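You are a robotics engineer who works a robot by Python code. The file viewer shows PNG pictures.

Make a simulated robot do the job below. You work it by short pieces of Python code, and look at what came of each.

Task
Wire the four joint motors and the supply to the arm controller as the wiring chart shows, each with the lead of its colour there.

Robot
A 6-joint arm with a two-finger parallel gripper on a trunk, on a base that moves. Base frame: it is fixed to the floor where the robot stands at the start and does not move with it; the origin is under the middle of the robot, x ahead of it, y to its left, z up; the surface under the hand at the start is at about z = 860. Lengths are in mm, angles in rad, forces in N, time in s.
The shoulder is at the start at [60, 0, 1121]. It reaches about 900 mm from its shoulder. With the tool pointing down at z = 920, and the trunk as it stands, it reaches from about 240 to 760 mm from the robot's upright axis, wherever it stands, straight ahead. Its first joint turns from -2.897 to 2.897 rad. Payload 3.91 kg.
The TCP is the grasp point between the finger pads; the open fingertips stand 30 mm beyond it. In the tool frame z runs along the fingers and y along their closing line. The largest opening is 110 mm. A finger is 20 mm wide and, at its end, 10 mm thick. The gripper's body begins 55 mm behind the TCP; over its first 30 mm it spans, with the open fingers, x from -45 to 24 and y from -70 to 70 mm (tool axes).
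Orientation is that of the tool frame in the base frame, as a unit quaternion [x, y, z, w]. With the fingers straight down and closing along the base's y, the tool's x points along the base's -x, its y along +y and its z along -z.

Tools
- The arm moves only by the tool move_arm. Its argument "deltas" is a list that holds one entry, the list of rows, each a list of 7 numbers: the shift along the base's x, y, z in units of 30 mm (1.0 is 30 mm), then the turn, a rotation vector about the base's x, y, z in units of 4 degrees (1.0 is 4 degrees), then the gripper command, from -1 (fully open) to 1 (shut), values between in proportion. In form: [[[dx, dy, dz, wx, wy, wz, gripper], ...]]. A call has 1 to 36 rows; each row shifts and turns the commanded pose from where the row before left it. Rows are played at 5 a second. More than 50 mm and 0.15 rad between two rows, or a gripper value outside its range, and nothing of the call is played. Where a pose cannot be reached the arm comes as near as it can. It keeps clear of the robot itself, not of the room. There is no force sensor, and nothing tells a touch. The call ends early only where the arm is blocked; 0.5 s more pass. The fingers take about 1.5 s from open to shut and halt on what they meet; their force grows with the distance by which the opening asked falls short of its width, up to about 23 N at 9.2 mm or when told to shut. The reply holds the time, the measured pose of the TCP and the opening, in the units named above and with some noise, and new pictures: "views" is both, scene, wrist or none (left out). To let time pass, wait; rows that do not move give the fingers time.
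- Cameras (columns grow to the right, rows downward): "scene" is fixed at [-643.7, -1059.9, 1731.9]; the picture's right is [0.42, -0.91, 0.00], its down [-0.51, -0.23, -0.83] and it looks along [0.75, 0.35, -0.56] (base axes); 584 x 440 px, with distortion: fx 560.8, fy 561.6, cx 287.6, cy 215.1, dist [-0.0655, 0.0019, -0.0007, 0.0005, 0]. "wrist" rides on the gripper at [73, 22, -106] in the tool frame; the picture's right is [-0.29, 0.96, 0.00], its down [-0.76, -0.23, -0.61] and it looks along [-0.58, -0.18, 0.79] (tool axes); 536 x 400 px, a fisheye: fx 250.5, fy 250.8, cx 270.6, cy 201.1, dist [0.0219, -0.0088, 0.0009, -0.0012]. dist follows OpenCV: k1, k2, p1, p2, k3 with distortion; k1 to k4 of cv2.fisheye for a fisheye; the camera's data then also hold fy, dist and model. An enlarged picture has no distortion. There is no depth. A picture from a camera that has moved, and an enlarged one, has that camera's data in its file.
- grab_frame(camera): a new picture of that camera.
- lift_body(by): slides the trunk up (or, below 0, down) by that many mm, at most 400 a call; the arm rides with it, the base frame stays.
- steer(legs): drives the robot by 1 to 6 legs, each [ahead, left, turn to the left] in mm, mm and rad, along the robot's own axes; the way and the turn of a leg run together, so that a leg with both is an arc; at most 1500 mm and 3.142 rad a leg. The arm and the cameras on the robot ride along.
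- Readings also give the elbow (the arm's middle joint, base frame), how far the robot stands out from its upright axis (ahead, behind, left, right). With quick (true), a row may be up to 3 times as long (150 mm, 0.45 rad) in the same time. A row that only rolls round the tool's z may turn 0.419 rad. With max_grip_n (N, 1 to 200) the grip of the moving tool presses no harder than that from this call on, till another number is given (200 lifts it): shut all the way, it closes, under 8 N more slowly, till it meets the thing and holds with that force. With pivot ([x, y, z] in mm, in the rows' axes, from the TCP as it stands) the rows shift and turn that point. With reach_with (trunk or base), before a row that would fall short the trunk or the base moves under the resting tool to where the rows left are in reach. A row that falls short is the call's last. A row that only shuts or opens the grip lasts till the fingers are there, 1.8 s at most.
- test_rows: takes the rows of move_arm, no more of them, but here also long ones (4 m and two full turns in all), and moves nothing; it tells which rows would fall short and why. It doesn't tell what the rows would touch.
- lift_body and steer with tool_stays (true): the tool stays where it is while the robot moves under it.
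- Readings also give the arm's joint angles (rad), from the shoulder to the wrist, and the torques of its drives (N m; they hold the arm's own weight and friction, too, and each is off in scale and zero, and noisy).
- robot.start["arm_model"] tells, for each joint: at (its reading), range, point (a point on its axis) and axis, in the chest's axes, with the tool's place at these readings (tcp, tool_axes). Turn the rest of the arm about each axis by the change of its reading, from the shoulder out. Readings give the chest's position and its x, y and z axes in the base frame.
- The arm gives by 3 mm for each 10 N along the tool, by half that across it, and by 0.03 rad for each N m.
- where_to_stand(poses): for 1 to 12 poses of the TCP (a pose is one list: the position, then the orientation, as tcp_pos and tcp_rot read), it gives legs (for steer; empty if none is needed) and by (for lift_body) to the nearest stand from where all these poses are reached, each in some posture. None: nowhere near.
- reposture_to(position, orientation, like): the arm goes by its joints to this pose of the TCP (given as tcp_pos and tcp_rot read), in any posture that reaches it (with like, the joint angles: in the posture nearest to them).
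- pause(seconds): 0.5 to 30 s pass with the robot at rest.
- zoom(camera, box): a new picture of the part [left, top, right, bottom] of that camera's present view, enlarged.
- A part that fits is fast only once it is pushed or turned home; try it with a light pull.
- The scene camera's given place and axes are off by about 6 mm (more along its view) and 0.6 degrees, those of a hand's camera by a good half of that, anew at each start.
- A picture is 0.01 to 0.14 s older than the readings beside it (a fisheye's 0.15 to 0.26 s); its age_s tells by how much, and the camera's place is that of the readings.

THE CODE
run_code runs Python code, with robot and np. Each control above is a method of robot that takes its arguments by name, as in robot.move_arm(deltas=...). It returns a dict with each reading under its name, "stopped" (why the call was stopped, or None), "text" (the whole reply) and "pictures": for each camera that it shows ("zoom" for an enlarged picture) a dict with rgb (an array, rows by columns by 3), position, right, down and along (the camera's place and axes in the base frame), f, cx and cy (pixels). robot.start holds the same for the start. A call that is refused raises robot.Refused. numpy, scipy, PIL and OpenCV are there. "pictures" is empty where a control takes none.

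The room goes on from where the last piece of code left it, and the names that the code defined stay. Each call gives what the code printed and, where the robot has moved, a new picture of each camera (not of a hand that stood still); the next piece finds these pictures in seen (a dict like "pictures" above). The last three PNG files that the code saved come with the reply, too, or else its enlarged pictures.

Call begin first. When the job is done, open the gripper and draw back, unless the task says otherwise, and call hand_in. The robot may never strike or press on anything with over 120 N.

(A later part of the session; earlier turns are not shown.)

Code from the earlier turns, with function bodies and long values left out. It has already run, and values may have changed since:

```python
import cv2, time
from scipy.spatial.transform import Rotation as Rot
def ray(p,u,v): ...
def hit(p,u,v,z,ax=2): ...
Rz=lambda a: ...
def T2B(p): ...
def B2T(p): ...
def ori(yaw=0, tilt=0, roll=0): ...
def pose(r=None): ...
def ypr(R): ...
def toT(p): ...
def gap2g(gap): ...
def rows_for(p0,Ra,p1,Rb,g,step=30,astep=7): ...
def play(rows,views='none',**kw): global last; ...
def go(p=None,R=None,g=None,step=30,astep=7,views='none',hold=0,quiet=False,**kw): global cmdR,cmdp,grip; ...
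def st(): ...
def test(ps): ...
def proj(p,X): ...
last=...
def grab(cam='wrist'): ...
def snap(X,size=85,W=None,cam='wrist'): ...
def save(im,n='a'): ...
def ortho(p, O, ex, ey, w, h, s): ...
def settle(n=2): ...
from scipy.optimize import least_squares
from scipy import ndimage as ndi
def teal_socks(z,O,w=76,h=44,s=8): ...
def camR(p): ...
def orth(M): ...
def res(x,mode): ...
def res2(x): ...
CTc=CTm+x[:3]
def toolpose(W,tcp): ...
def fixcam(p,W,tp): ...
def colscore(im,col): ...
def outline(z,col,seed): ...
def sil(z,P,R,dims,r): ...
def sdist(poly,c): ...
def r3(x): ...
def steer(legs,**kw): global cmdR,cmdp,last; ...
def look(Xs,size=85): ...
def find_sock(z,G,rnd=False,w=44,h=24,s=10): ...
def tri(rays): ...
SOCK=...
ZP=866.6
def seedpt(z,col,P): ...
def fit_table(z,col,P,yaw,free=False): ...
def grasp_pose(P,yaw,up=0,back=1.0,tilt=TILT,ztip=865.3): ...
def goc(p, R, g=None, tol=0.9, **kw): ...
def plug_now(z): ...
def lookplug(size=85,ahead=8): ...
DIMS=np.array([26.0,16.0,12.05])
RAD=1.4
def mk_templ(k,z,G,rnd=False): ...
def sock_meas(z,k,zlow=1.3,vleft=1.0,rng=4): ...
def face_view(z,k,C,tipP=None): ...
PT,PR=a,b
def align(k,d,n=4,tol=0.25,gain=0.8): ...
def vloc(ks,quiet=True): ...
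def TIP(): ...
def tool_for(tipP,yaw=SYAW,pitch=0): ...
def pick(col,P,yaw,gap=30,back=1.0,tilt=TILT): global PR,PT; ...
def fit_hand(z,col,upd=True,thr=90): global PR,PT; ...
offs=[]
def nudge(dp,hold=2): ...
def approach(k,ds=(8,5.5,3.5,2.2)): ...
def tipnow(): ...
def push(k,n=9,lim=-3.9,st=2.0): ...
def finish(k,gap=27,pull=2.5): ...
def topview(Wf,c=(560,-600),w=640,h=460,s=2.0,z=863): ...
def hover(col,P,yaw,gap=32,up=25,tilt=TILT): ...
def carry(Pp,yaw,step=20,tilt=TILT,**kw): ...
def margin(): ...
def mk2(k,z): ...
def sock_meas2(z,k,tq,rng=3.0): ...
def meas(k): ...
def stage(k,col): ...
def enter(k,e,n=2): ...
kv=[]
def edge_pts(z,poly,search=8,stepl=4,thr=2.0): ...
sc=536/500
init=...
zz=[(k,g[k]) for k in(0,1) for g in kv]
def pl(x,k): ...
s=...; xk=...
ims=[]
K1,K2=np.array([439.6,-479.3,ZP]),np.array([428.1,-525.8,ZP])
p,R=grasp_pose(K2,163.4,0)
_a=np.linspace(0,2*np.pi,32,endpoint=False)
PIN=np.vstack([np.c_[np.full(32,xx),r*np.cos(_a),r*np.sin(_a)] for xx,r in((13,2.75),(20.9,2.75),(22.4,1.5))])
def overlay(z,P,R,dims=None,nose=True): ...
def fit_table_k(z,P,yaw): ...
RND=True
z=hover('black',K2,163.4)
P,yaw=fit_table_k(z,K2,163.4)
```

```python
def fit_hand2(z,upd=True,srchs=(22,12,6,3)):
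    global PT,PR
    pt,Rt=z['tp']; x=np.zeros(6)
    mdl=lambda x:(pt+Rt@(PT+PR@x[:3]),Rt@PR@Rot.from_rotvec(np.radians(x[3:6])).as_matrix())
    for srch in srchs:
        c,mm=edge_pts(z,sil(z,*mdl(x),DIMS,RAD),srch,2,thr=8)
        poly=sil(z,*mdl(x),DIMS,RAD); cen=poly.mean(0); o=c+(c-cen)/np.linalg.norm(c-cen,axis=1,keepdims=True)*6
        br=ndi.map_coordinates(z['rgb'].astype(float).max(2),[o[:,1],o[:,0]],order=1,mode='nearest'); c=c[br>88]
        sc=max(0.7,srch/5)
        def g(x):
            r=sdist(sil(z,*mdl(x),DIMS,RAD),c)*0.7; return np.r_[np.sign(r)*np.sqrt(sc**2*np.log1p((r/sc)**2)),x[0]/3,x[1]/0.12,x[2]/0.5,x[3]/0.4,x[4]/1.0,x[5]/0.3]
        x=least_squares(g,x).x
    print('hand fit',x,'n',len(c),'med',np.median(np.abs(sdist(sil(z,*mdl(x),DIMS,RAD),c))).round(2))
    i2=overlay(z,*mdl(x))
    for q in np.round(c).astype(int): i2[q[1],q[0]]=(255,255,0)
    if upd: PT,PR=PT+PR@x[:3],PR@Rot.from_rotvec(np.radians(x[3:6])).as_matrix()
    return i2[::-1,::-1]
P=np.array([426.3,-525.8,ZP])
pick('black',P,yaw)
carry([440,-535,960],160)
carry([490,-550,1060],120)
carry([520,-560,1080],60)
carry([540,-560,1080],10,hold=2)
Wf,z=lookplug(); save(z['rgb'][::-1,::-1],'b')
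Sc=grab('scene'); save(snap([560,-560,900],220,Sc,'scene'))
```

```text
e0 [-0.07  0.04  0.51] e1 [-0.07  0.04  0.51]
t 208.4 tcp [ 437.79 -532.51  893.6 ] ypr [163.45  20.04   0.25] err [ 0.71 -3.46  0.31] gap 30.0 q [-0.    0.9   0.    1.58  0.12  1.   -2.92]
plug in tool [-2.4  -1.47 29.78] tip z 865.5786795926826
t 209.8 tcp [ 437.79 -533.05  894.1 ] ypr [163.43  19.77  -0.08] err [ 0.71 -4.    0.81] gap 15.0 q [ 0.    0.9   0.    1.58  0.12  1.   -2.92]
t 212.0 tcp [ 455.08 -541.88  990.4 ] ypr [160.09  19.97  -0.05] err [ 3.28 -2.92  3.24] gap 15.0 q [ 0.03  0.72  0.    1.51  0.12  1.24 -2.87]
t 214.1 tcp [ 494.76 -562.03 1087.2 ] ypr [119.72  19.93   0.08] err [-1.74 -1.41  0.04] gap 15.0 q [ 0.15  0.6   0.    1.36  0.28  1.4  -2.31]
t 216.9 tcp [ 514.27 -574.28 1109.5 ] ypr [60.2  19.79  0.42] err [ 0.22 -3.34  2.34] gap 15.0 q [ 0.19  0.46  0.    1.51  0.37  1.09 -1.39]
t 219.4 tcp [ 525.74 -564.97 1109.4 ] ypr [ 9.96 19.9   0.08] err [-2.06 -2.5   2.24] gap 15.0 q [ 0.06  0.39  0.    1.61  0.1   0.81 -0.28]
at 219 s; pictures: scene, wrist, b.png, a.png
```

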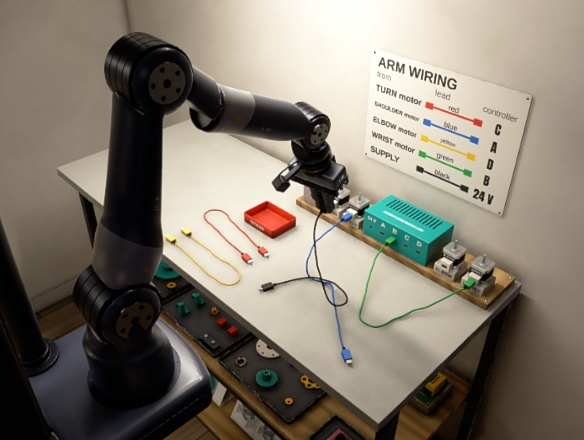

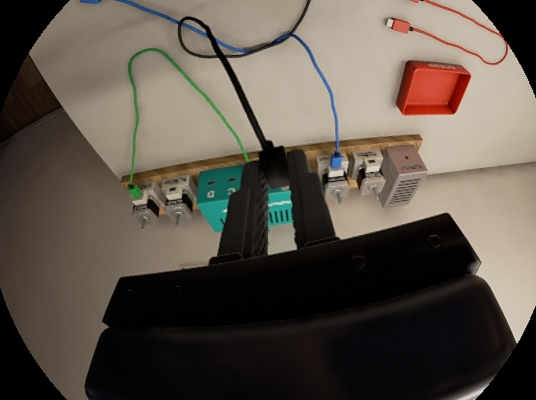

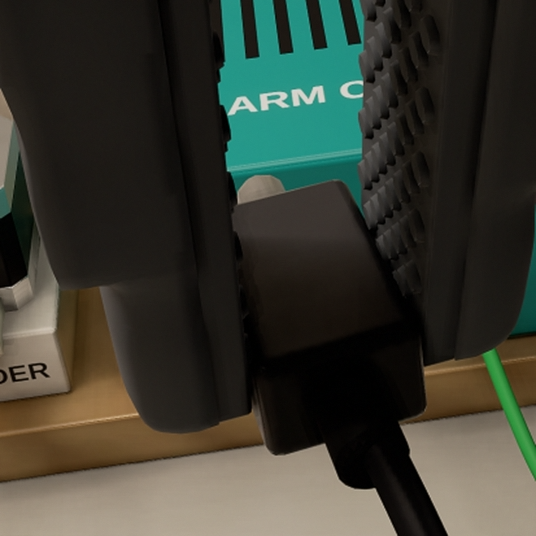

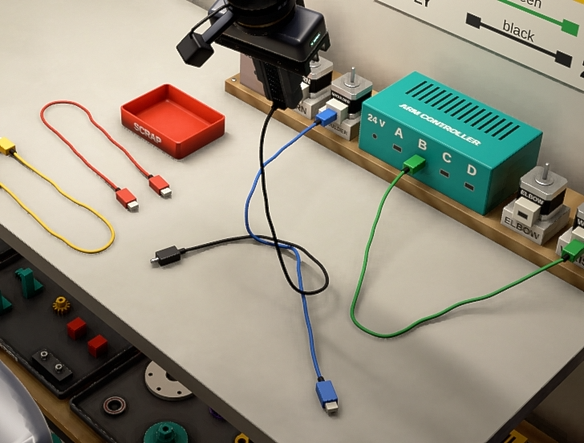

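```python
carry([620,-545,1020],0)
carry([660,-532,960],0,hold=1)
Wf,z=lookplug(); i1=fit_hand2(z); margin(); save(i1,'b')
Sc=grab('scene'); save(snap([560,-560,880],140,Sc,'scene'))
```

```text
t 221.1 tcp [ 610.3  -545.94 1048.2 ] ypr [-0.04 20.04  0.1 ] err [ 2.75 -0.62  1.04] gap 15.0 q [-0.01  0.67  0.    1.39 -0.01  0.73  0.03]
t 222.7 tcp [ 647.13 -532.99  986.2 ] ypr [-0.05 19.93  0.08] err [-0.43 -0.68 -0.96] gap 15.0 q [-0.03  0.85  0.    1.28 -0.02  0.67  0.06]
hand fit [-0.95  0.19 -0.94  0.02 -1.22  0.35] n 154 med 0.25
finger front corner in plug frame [ 9.19 -0.86  2.82] pitch [-0.95 -0.21 -0.08]
at 223 s; pictures: scene, wrist, b.png, a.png
```

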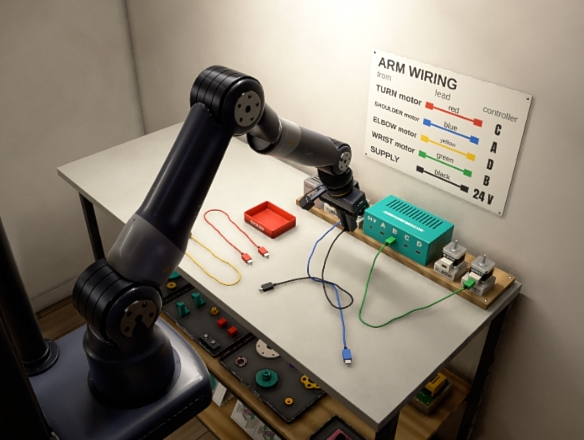

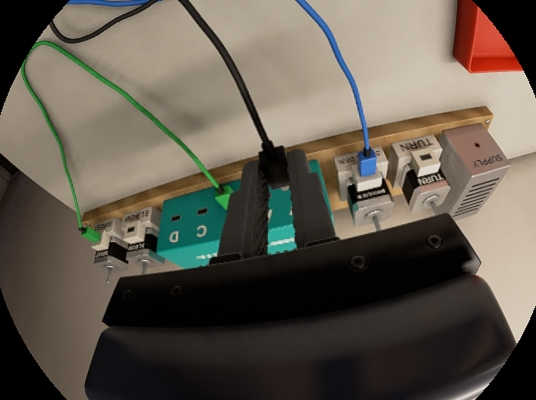

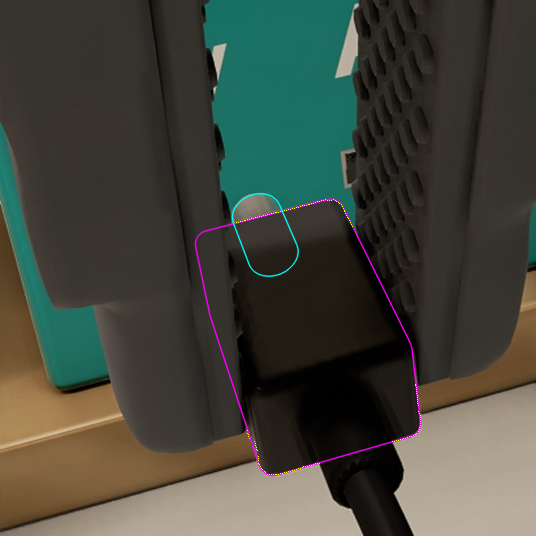

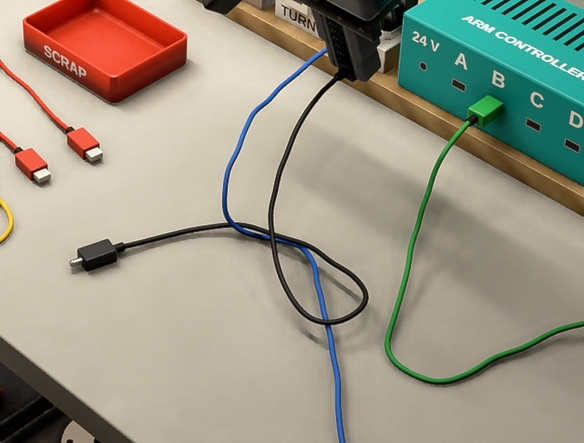

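```python
NOSE=np.array([22.4,0,0]); PINTOP=2.0
p,R=tool_for(SOCK['V24']-[30,0,0]); go(p,R,step=15,hold=1)
p,R=tool_for(SOCK['V24']-[12,0,0]); go(p,R,step=8,hold=2); offs.clear()
im=approach('V24',(8,5,3)); save(im)
```

```text
t 224.2 tcp [ 683.45 -533.92  942.9 ] ypr [ 0.46 19.75  0.9 ] err [-2.44 -2.97  2.48] gap 15.0 q [-0.02  1.01  0.    1.12  0.01  0.66  0.02]
t 225.3 tcp [ 702.7  -533.35  943.2 ] ypr [ 0.46 19.75  0.9 ] err [-1.19 -2.41  2.78] gap 15.0 q [-0.02  1.05  0.    1.03  0.01  0.71  0.02]
d 12.93 e [ 2.77 -2.29] eray [4.4  7.05] ncc 0.95 C [-529.16  914.26] off -0.9 cmd [ 703.89 -530.95  940.42] tq [  0.54 -24.31  -9.19  -0.3 ]
d 7.84 e [-0.43 -0.71] eray [0.56 4.95] ncc 0.94 C [-529.21  914.43] off -0.6 cmd [ 708.82 -528.69  938.83] tq [  0.59 -24.55  -9.36  -0.27]
d 4.99 e [-0.7  -0.65] eray [-0.07  2.95] ncc 0.91 C [-529.41  913.89] off -0.7 cmd [ 711.66 -529.    938.5 ] tq [  1.18 -23.68 -10.12  -0.2 ]
d 3.10 e [ 0.45 -0.59] eray [0.84 1.65] ncc 0.94 C [-528.61  913.31] off -1.2 cmd [ 713.64 -529.55  938.22] tq [  0.34 -24.53  -9.63  -0.17]
d 2.77 e [-0.07 -1.05] eray [0.28 0.95] ncc 0.94 C [-529.16  914.47] off 0.8 cmd [ 713.64 -529.19  937.98] tq [  0.41 -24.3   -9.49  -0.28]
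d 2.58 e [-0.76  0.18] eray [-0.43  2.05] ncc 0.93 C [-529.86  913.99] off 0.0 cmd [ 713.64 -529.24  937.38] tq [  1.18 -23.85 -10.08  -0.14]
d 2.48 e [0.57 0.31] eray [0.88 2.1 ] ncc 0.95 C [-529.38  913.  ] off -0.1 cmd [ 713.64 -529.85  937.77] tq [  0.26 -24.48  -9.74  -0.17]
at 230 s; pictures: scene, wrist, a.png
```

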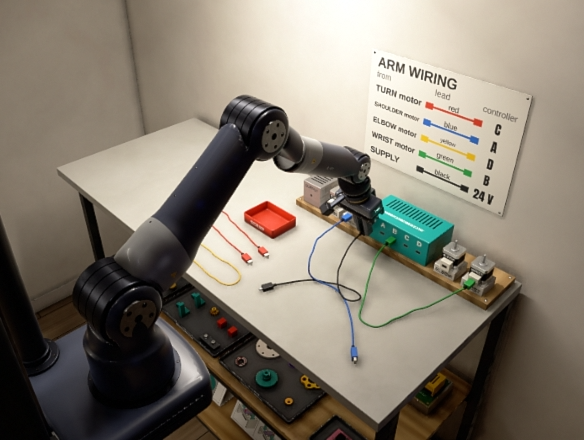

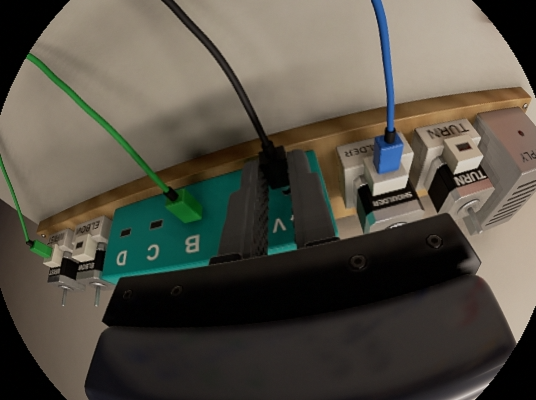

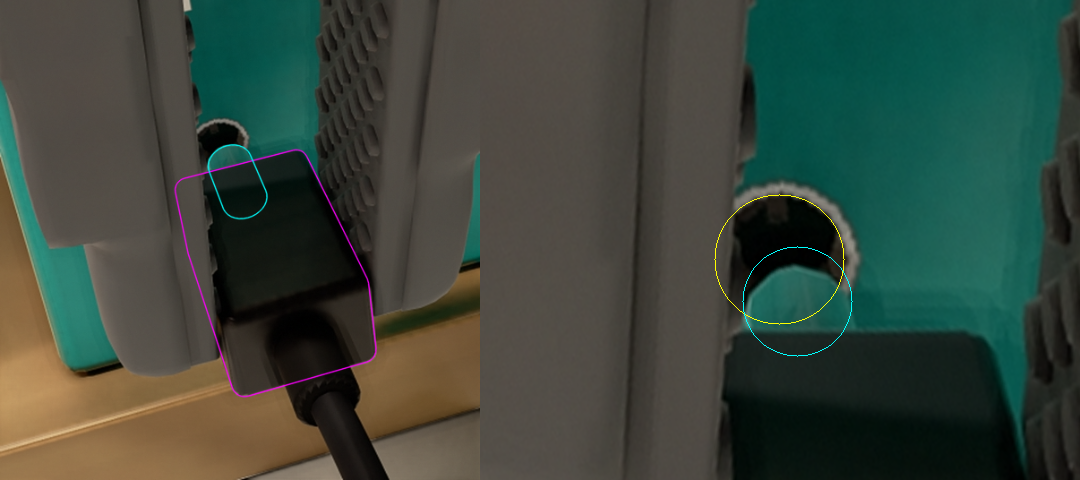

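```python
def enter(k,e,n=2):
    ims=[]
    for i in range(n):
        nudge([1.6,np.clip(0.4*e[1],-0.4,0.4),np.clip(0.4*(e[2]+0.2),-0.4,0.4) if e[0]>0.5 else 0]); e,er,w,im,mx=meas(k); ims.append(im[:,480:])
    return e,np.hstack(ims)
e,im=enter('V24',np.array([2.5,0.57,0.31]),3); save(im)
```

```text
d 0.92 e [0.25 0.73] eray [0.37 1.4 ] ncc 0.95 C [-529.79  913.39] off -1.0 cmd [ 715.24 -529.61  937.98] tq [  0.32 -24.74  -9.37  -0.24]
d -0.70 e [0.29 0.76] eray [0.2  0.25] ncc 0.95 C [-528.91  915.19] off -1.0 cmd [ 716.84 -529.49  938.35] tq [  2.73 -23.85 -10.32  -0.4 ]
d -1.82 e [0.28 0.42] eray [ 0.05 -0.9 ] ncc 0.93 C [-528.77  913.61] off -1.6 cmd [ 718.44 -529.36  938.35] tq [  1.67 -24.23 -10.43  -0.58]
at 233 s; pictures: scene, wrist, a.png
```

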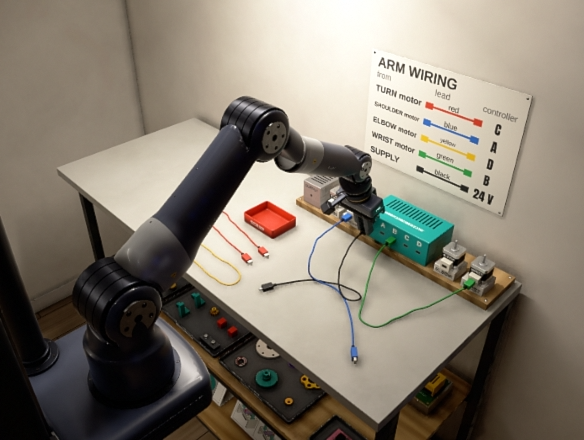

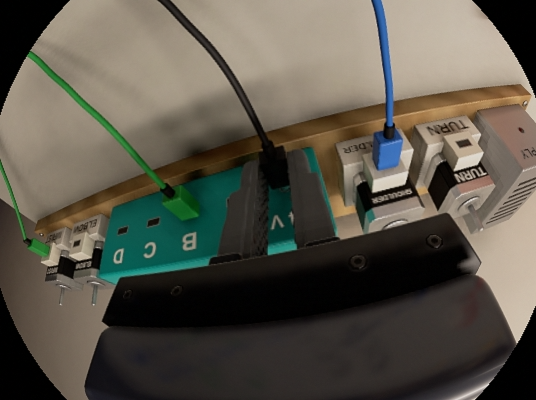

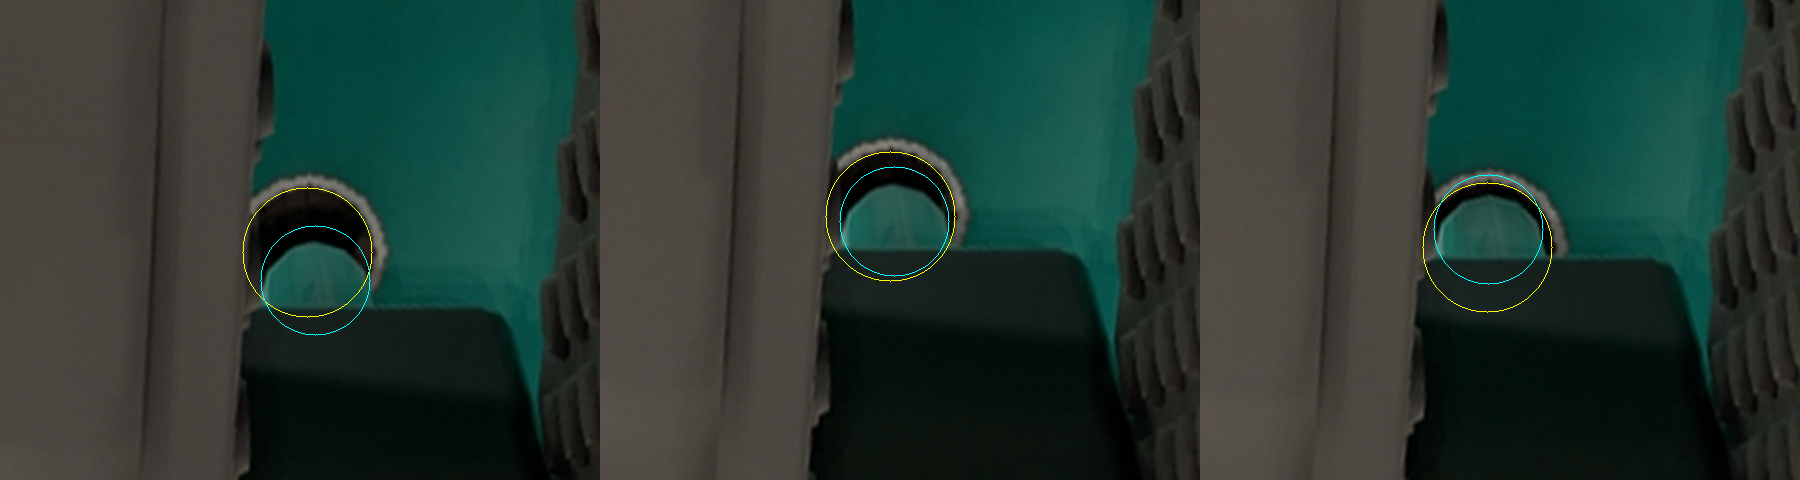

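```python
im,z=push('V24',n=10); save(im); save(overlay(z,*plug_now(z))[::-1,::-1],'b')
```

```text
cmd tip depth 4.6 tip-sock [2.22 0.42 0.46] tq [  1.99 -24.42 -11.29  -0.87]
cmd tip depth 6.6 tip-sock [3.69 1.52 0.87] tq [  2.55 -23.65 -11.44  -1.15]
cmd tip depth 8.6 tip-sock [4.47 1.16 0.09] tq [  2.14 -23.65 -13.15  -1.62]
cmd tip depth 10.6 tip-sock [ 4.3   0.27 -0.3 ] tq [  2.38 -24.71 -15.1   -2.24]
cmd tip depth 12.6 tip-sock [9.3  0.13 0.75] tq [  1.23 -24.22 -13.9   -1.67]
cmd tip depth 14.6 tip-sock [9.39 0.27 0.42] tq [  2.23 -24.71 -14.85  -2.24]
cmd tip depth 16.6 tip-sock [ 9.28  0.16 -0.07] tq [  2.63 -24.21 -15.87  -2.83]
cmd tip depth 18.6 tip-sock [ 8.8   0.37 -0.07] tq [  2.69 -24.78 -19.16  -3.99]
at 239 s; pictures: scene, wrist, a.png, b.png
```

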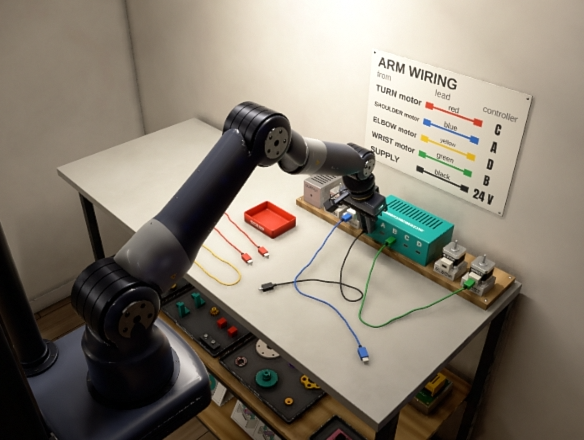

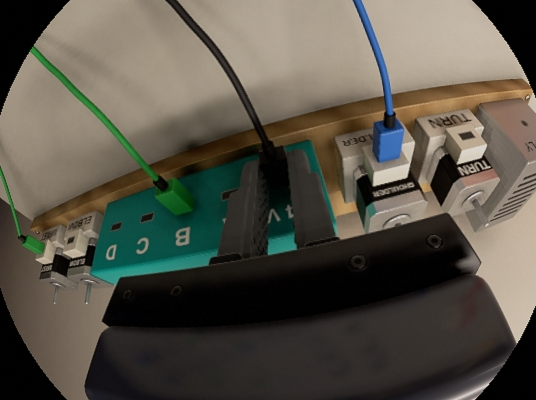

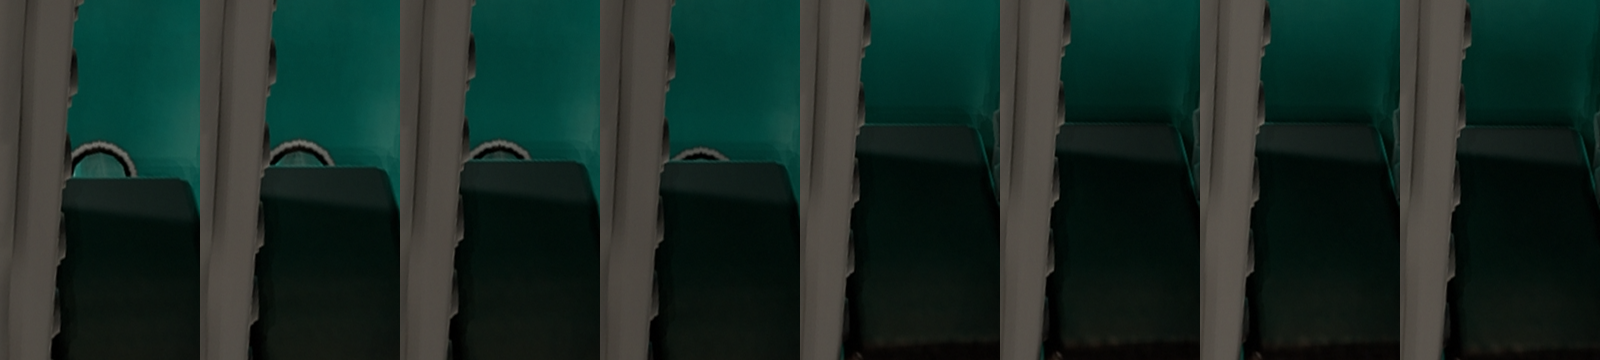

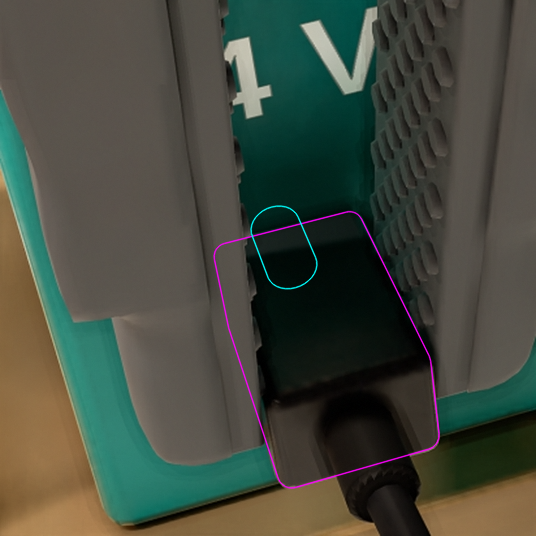

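```python
save(finish('V24'),'b')
go([540,-620,1080],ori(0,-5),g=gap2g(110),hold=2)
Wf,zs=look([[520,-550,863]],130)
save(topview(Wf)); save(zs[0]['rgb'][::-1,::-1],'c')
```

```text
home cmd depth 18.6 tip-sock [ 8.8   0.37 -0.07] tq [  2.69 -24.78 -19.16  -3.99]
eased cmd depth 11.5 tip-sock [8.65 0.3  0.05] tq [  2.73 -24.16 -12.53  -1.31]
pull cmd depth 6.8 tip-sock [9.23 0.13 0.13] tq [  2.13 -23.13  -6.36   0.6 ]
neutral cmd depth 9.6 tip-sock [8.84 0.28 0.49] tq [  3.16 -24.28 -10.37  -0.21]
t 245.5 tcp [ 705.87 -530.48  983.4 ] ypr [ 0.72 19.61  0.95] err [ 0.36 -1.18  1.05] gap 26.9 q [-0.03  0.99  0.    1.    0.01  0.8   0.02]
t 247.8 tcp [ 540.18 -624.99 1082.4 ] ypr [ 0.26 -4.9   0.01] err [ 0.18 -4.99  2.4 ] gap 109.9 q [ 0.14  0.66  0.    1.24 -0.01  1.32 -0.13]
at 248 s; pictures: scene, wrist, b.png, a.png, c.png
```

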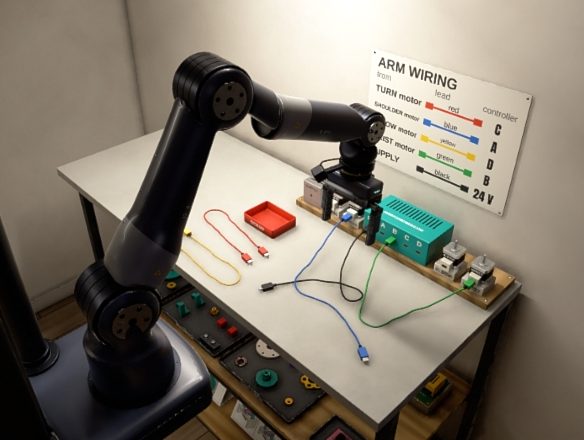

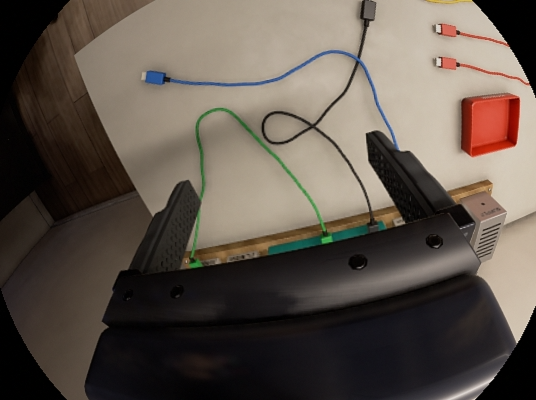

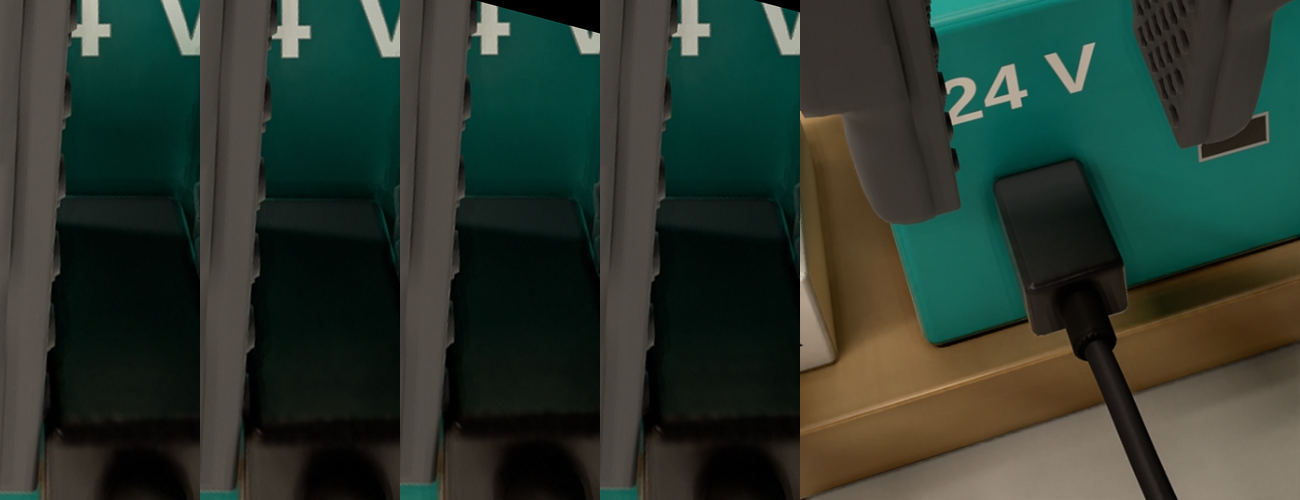

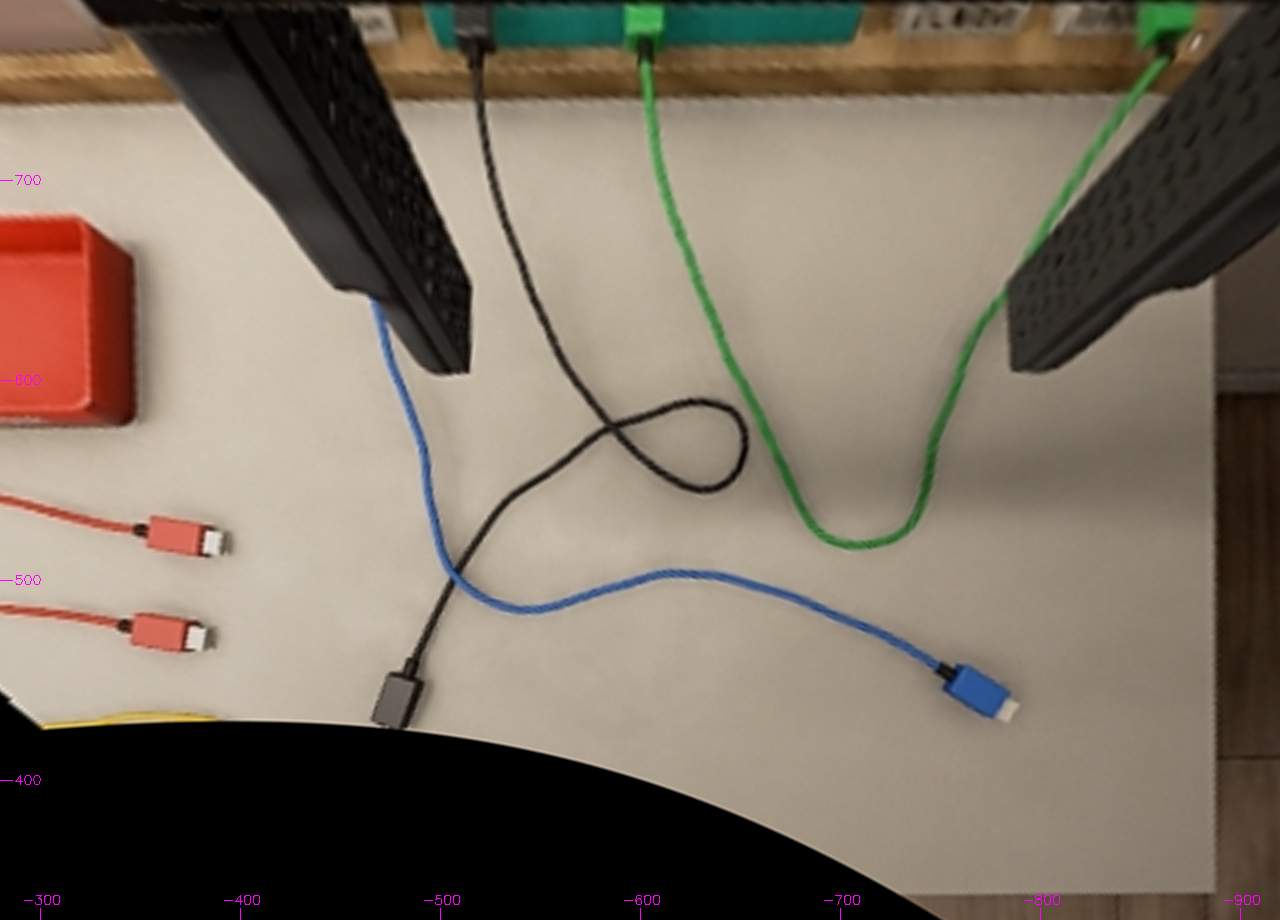

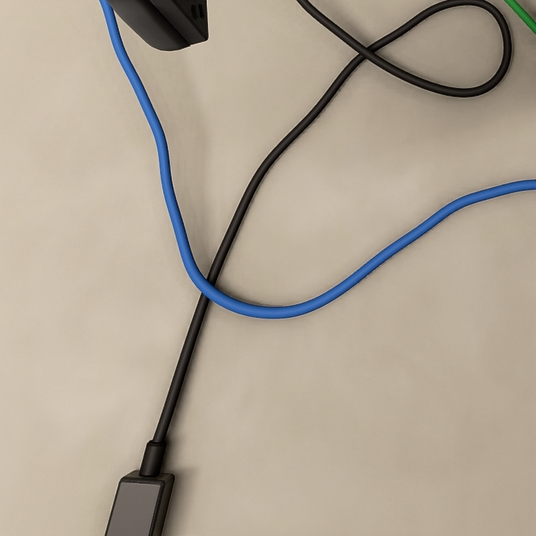

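```python
go([470,-500,1030],ori(0,10),g=gap2g(32))
z=hover('black',K1,163)
P,yaw=fit_table_k(z,K1+[-2.5,0,0],162); save(overlay(z,P,Rz(np.radians(yaw)))[::-1,::-1])
```

```text
t 249.4 tcp [ 468.53 -503.48 1032.8 ] ypr [-0.06  9.97 -0.19] err [-1.47 -3.48  2.8 ] gap 32.2 q [-0.13  0.45  0.    1.76 -0.04  0.75  0.16]
t 256.5 tcp [ 450.64 -485.31  921.4 ] ypr [162.95  20.1    0.11] err [ 0.27 -2.71  2.91] gap 32.2 q [-0.1   0.87  0.    1.52  0.15  1.08 -2.83]
fit [ 437.08 -477.84  158.88] 0.38100906906007026 140
at 257 s; pictures: scene, wrist, a.png
```

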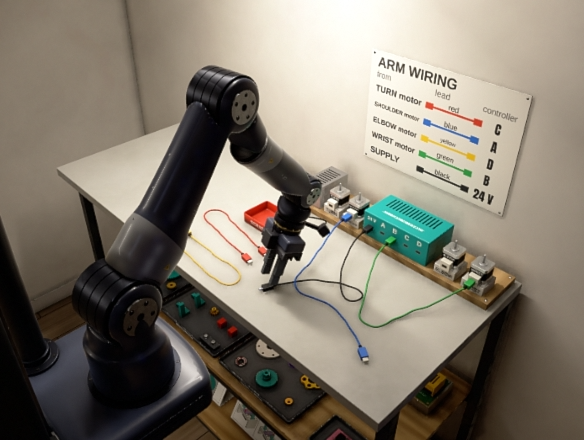

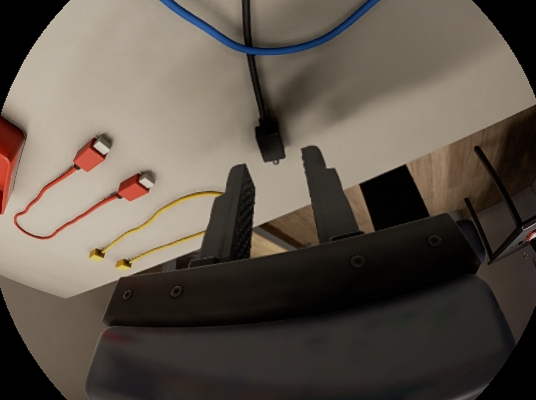

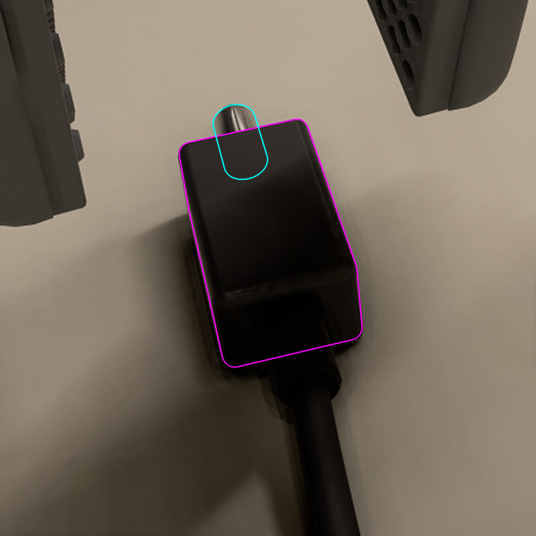

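```python
P=P+[0.8,-0.3,0]
pick('black',P,yaw)
carry([440,-450,905],145)
carry([480,-400,935],100)
carry([570,-385,945],45,hold=1)
Sc=grab('scene'); save(snap([560,-500,880],170,Sc,'scene'))
```

```text
e0 [-0.27 -2.89  3.6 ] e1 [ 0.81  0.39 -0.49]
t 259.1 tcp [ 448.19 -482.41  892.6 ] ypr [159.25  19.93   0.21] err [-0.41 -2.52  2.19] gap 30.3 q [-0.1   0.92  0.    1.53  0.18  1.01 -2.79]
plug in tool [-0.84  0.76 28.06] tip z 864.4889866261689
t 260.5 tcp [ 448.21 -482.72  892.9 ] ypr [158.64  20.18   0.29] err [-0.39 -2.83  2.49] gap 15.0 q [-0.1   0.92  0.    1.53  0.18  1.01 -2.79]
t 262.3 tcp [ 447.8  -457.37  935.8 ] ypr [145.02  19.93   0.16] err [-0.89 -1.67  4.72] gap 15.0 q [-0.12  0.81  0.    1.56  0.27  1.04 -2.57]
t 264.8 tcp [ 482.17 -412.04  965.  ] ypr [99.88 19.87  0.18] err [ 0.05 -1.86  3.92] gap 15.0 q [-0.16  0.74  0.    1.59  0.46  0.87 -1.88]
t 267.5 tcp [ 562.92 -392.91  974.5 ] ypr [44.9  19.74 -0.05] err [ 0.04 -0.34  3.42] gap 15.0 q [-0.23  0.77  0.    1.49  0.31  0.61 -0.77]
at 268 s; pictures: scene, wrist, a.png
```

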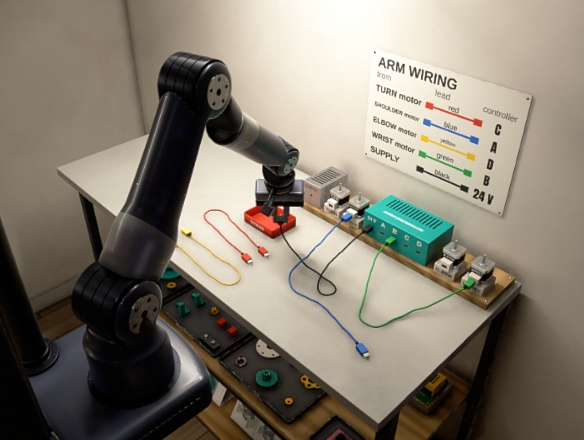

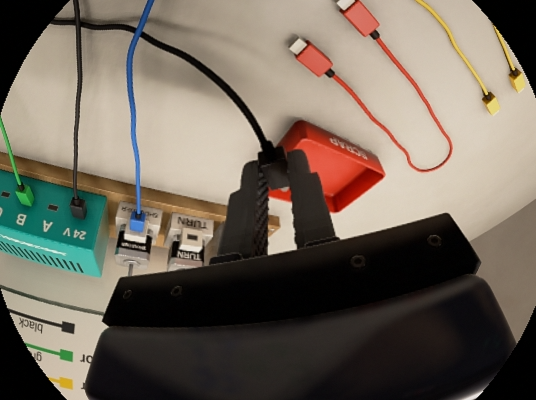

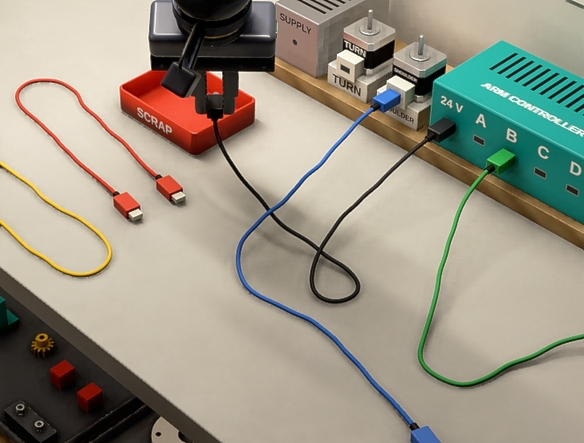

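```python
carry([640,-350,940],15)
carry([680,-325,925],0,hold=1)
Wf,z=lookplug(); i1=fit_hand2(z); margin(); save(i1,'b')
Sc=grab('scene'); save(snap([600,-480,880],170,Sc,'scene'))
```

```text
t 269.3 tcp [ 629.2  -353.92  968.1 ] ypr [14.98 19.84  0.13] err [-0.85 -0.92  2.02] gap 15.0 q [-0.34  0.92  0.    1.21 -0.05  0.67  0.12]
t 270.4 tcp [ 669.76 -325.49  952.1 ] ypr [-0.14 19.9   0.21] err [ 0.15 -0.18  1.02] gap 15.0 q [-0.39  1.07  0.    0.96 -0.19  0.79  0.51]
hand fit [-0.97  0.25  0.07 -0.17 -1.01  0.55] n 151 med 0.25
finger front corner in plug frame [11.19 -0.94  0.8 ] pitch [-1.13  0.01  0.12]
at 270 s; pictures: scene, wrist, b.png, a.png
```

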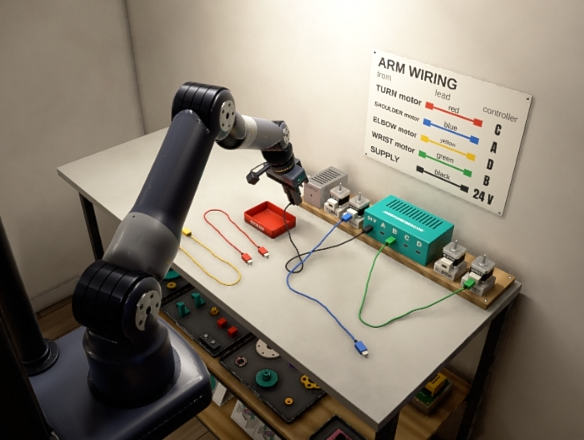

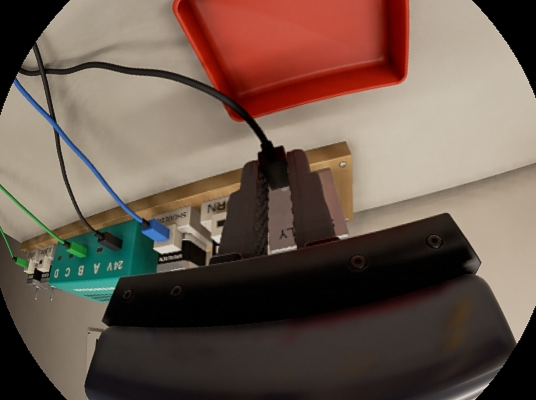

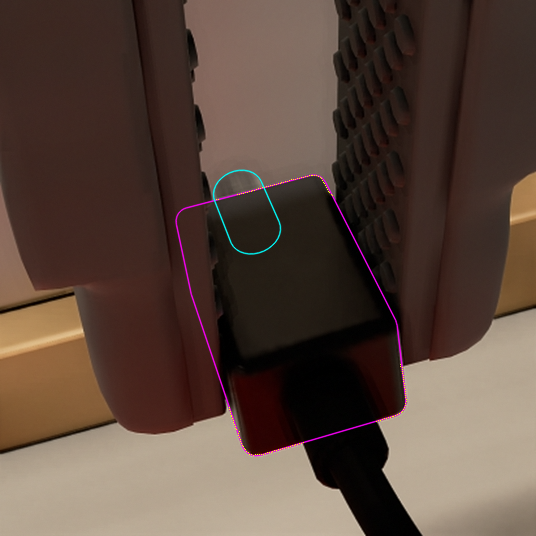

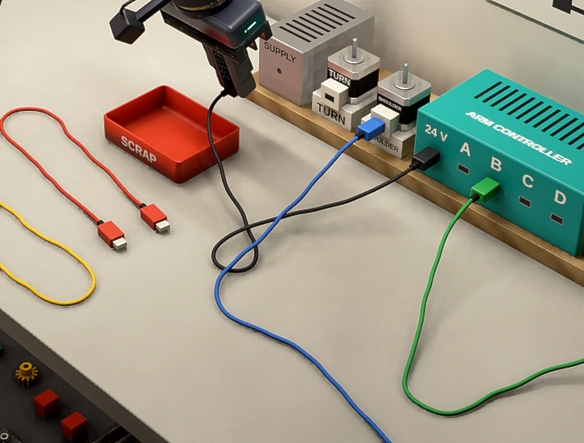

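```python
def approach(k,ds=(8,5.5,3.8,2.4)):
    for dt in ds:
        e,er,w,im,mx=meas(k)
        if mx<0.6: print('poor match'); return e,im
        g=0.85 if dt>6 else 0.6
        nudge([e[0]-dt,g*e[1],g*(e[2]+0.2)])
    for i in range(3):
        e,er,w,im,mx=meas(k)
        if mx<0.6: print('poor match'); return e,im
        if abs(e[1])<0.4 and abs(e[2]+0.2)<0.45: break
        nudge([0,0.5*e[1],0.5*(e[2]+0.2)])
    else: e,er,w,im,mx=meas(k)
    return e,im
p,R=tool_for(SOCK['SUP']-[12,0,0]); go(p,R,step=8,hold=2); offs.clear()
e,im=approach('SUP'); save(im)
```

```text
t 271.9 tcp [ 705.01 -322.11  940.8 ] ypr [ 0.45 20.1   0.97] err [ 1.01 -0.49  2.48] gap 15.0 q [-0.37  1.17  0.    0.79 -0.14  0.85  0.45]
d 11.43 e [ 0.7  -1.45] eray [2.14 6.65] ncc 0.96 C [-319.57  914.89] off 0.6 cmd [ 704.   -321.62  938.32] tq [  0.55 -26.17 -10.32  -0.18]
d 8.29 e [ 1.82 -0.67] eray [2.86 5.2 ] ncc 0.95 C [-318.56  913.84] off -0.0 cmd [ 707.43 -321.    937.26] tq [  0.1  -26.32  -9.9   -0.22]
d 5.86 e [-0.27  0.09] eray [0.47 4.25] ncc 0.98 C [-319.15  913.67] off -0.8 cmd [ 710.22 -319.88  936.98] tq [  0.55 -26.29 -10.37  -0.19]
d 4.00 e [ 0.42 -1.28] eray [0.92 1.55] ncc 0.98 C [-319.22  914.3 ] off -0.9 cmd [ 712.28 -320.03  937.15] tq [  0.23 -25.42 -10.75  -0.13]
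d 2.67 e [-0.16 -0.09] eray [0.18 1.8 ] ncc 0.98 C [-319.87  914.5 ] off -1.6 cmd [ 713.88 -319.76  936.5 ] tq [  0.35 -26.42 -10.16  -0.27]
at 275 s; pictures: scene, wrist, a.png
```

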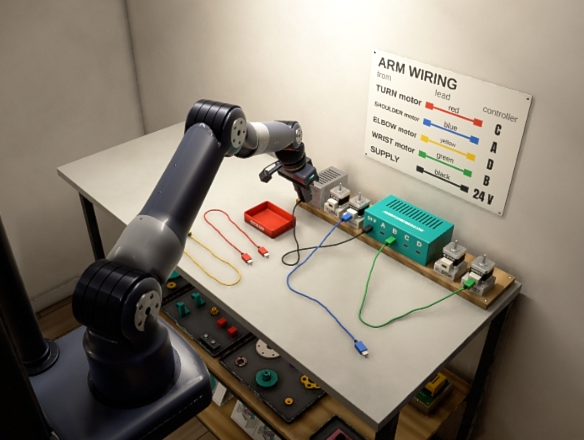

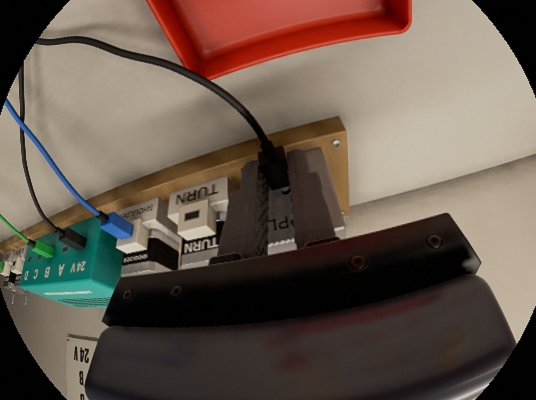

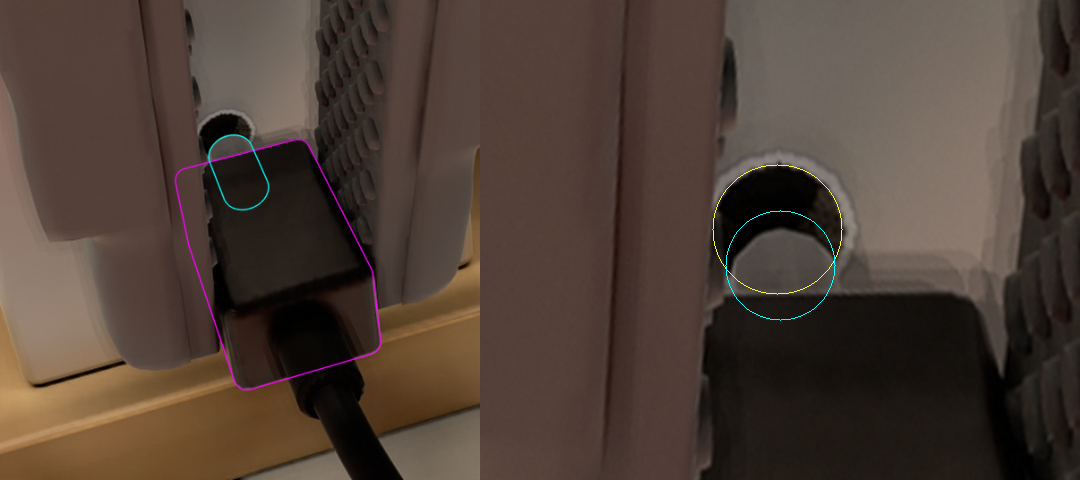

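```python
e,im=enter('SUP',e,3); save(im,'c')
if abs(e[1])<0.8 and last['joint torques'][5]>-1.3:
    im,z=push('SUP',n=10); save(im); save(overlay(z,*plug_now(z))[::-1,::-1],'b')
```

```text
d 1.31 e [-0.42 -0.68] eray [-0.26  0.25] ncc 0.98 C [-319.11  913.54] off -0.6 cmd [ 715.48 -319.81  936.54] tq [ -0.05 -25.83 -10.93  -0.25]
d -0.20 e [-0.12 -0.31] eray [-0.15 -0.45] ncc 0.97 C [-319.35  914.78] off -0.5 cmd [ 717.08 -319.97  936.35] tq [  0.18 -25.78 -11.25  -0.57]
d -1.62 e [-0.14 -0.2 ] eray [-0.35 -1.35] ncc 0.62 C [-319.41  913.75] off -1.7 cmd [ 718.68 -320.    936.35] tq [  0.46 -26.29 -11.83  -0.86]
cmd tip depth 4.7 tip-sock [2.67 0.14 0.64] tq [  0.84 -26.52 -12.97  -1.32]
cmd tip depth 6.7 tip-sock [4.53 0.22 0.85] tq [  2.32 -26.88 -13.54  -1.51]
cmd tip depth 8.7 tip-sock [ 4.53  0.73 -0.03] tq [  3.26 -27.67 -15.24  -2.16]
cmd tip depth 10.7 tip-sock [6.78 0.7  0.49] tq [  2.16 -27.46 -14.59  -1.83]
cmd tip depth 12.7 tip-sock [8.37 1.6  1.36] tq [  1.03 -27.72 -15.03  -2.15]
cmd tip depth 14.7 tip-sock [8.39 1.43 0.66] tq [  2.55 -28.25 -16.84  -2.74]
cmd tip depth 16.7 tip-sock [8.3  1.71 1.05] tq [  2.94 -28.39 -19.42  -3.62]
cmd tip depth 18.7 tip-sock [8.24 1.48 0.97] tq [  4.55 -29.64 -21.86  -4.54]
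at 283 s; pictures: scene, wrist, c.png, a.png, b.png
```

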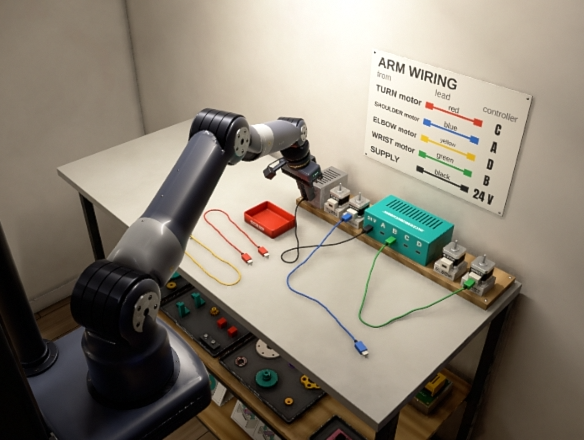

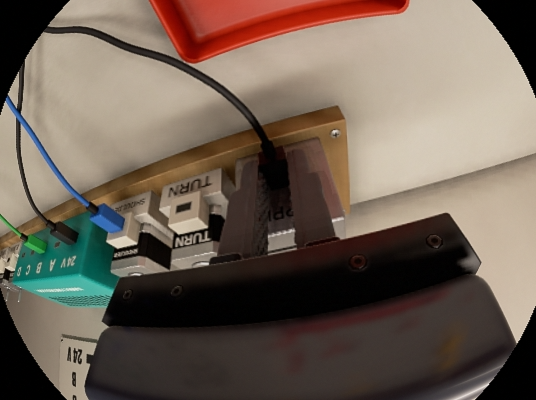

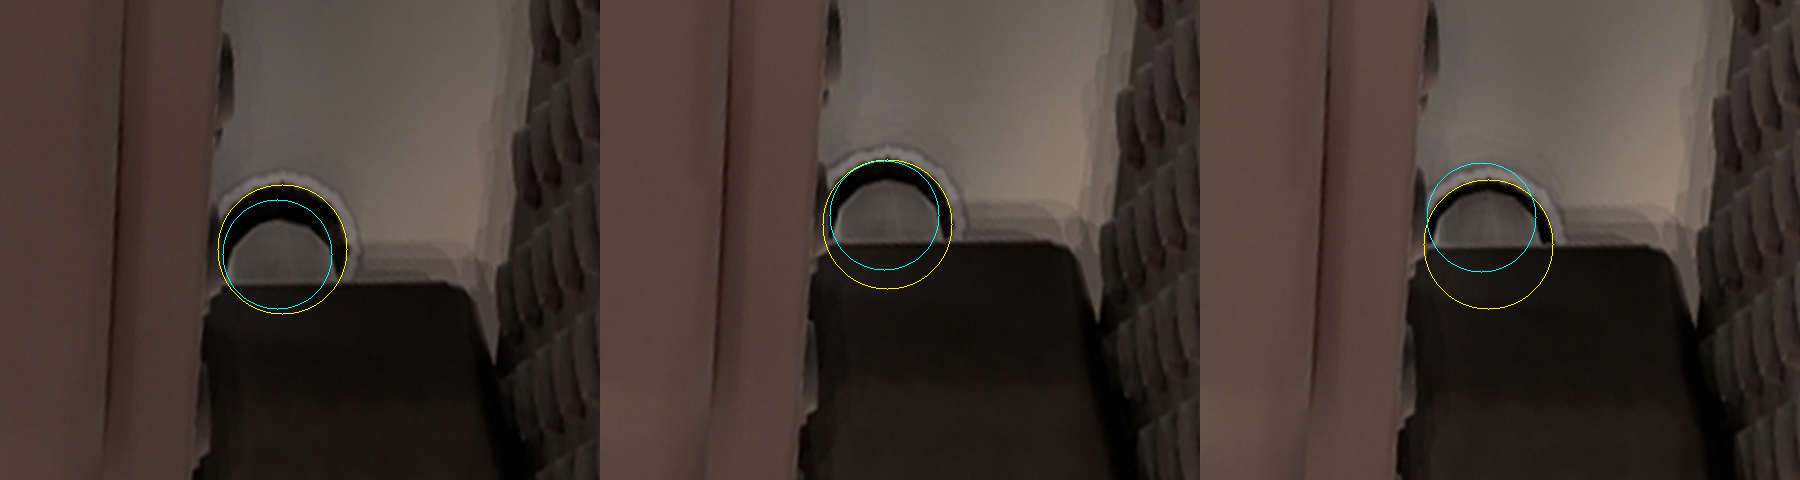

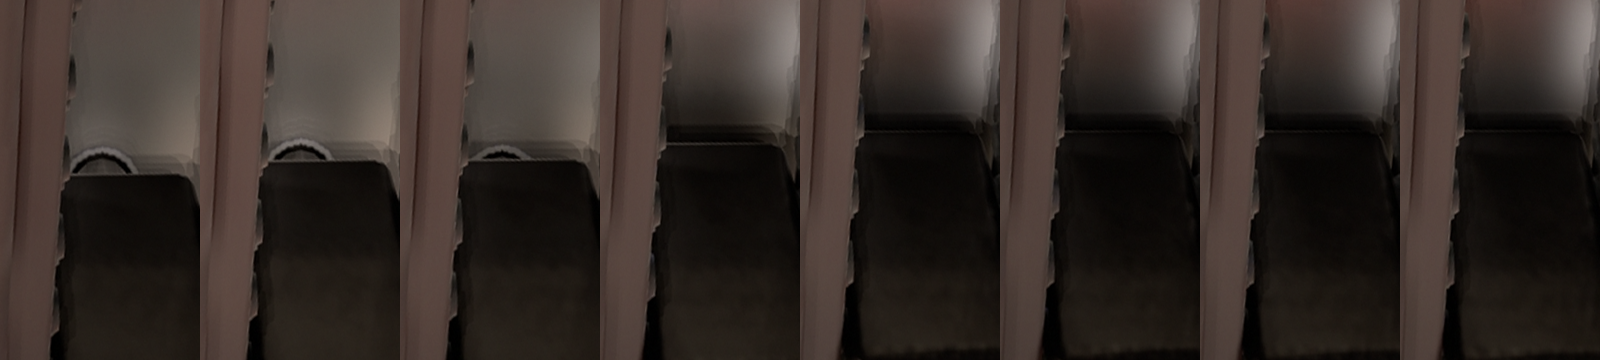

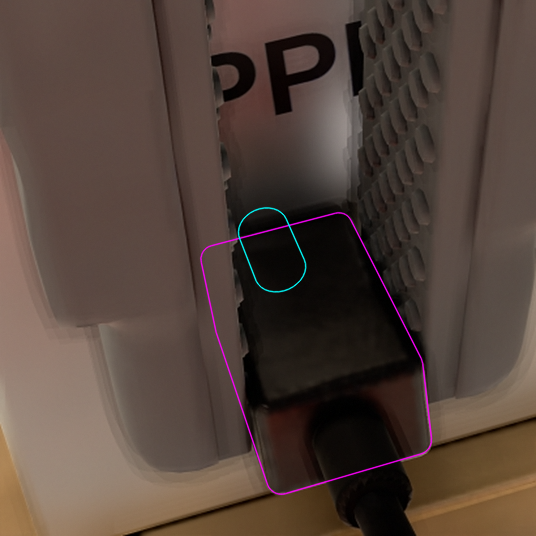

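```python
save(finish('SUP'),'b')
def inspect(ks,v,sz=85):
    # camera about in the plane of the socket faces, looking down
    R=ori(0,-20); cam=np.array([738,v,1115.]); p=cam-R@CTc
    return p,R
p,R=inspect(None,-320); print(p); test([(p,R)])
```

```text
home cmd depth 18.7 tip-sock [8.24 1.48 0.97] tq [  4.55 -29.64 -21.86  -4.54]
eased cmd depth 10.6 tip-sock [8.6  1.52 1.24] tq [  3.25 -27.18 -13.99  -1.43]
pull cmd depth 5.6 tip-sock [8.27 1.09 0.92] tq [ -0.71 -27.47  -8.56   0.64]
neutral cmd depth 8.4 tip-sock [8.52 1.57 1.13] tq [ -0.39 -27.74 -12.44  -0.33]
t 289.9 tcp [ 704.47 -320.49  984.5 ] ypr [ 0.48 19.73  1.01] err [ 0.03 -0.55  4.15] gap 27.3 q [-0.37  1.11  0.    0.77 -0.13  0.94  0.43]
[ 772.64 -339.48  993.03]
would fall short: row 1, 2 (row 1: joint 3 at its end (1 is at the shoulder); short by 9.0 mm and 0.087 rad; no clear posture reaches the last pose from here; it does with the base 200.0 mm ahead and 0.0 to the left; with reach_with the robot looks for a place from which the rows are in reach)
at 290 s; pictures: scene, wrist, b.png
```

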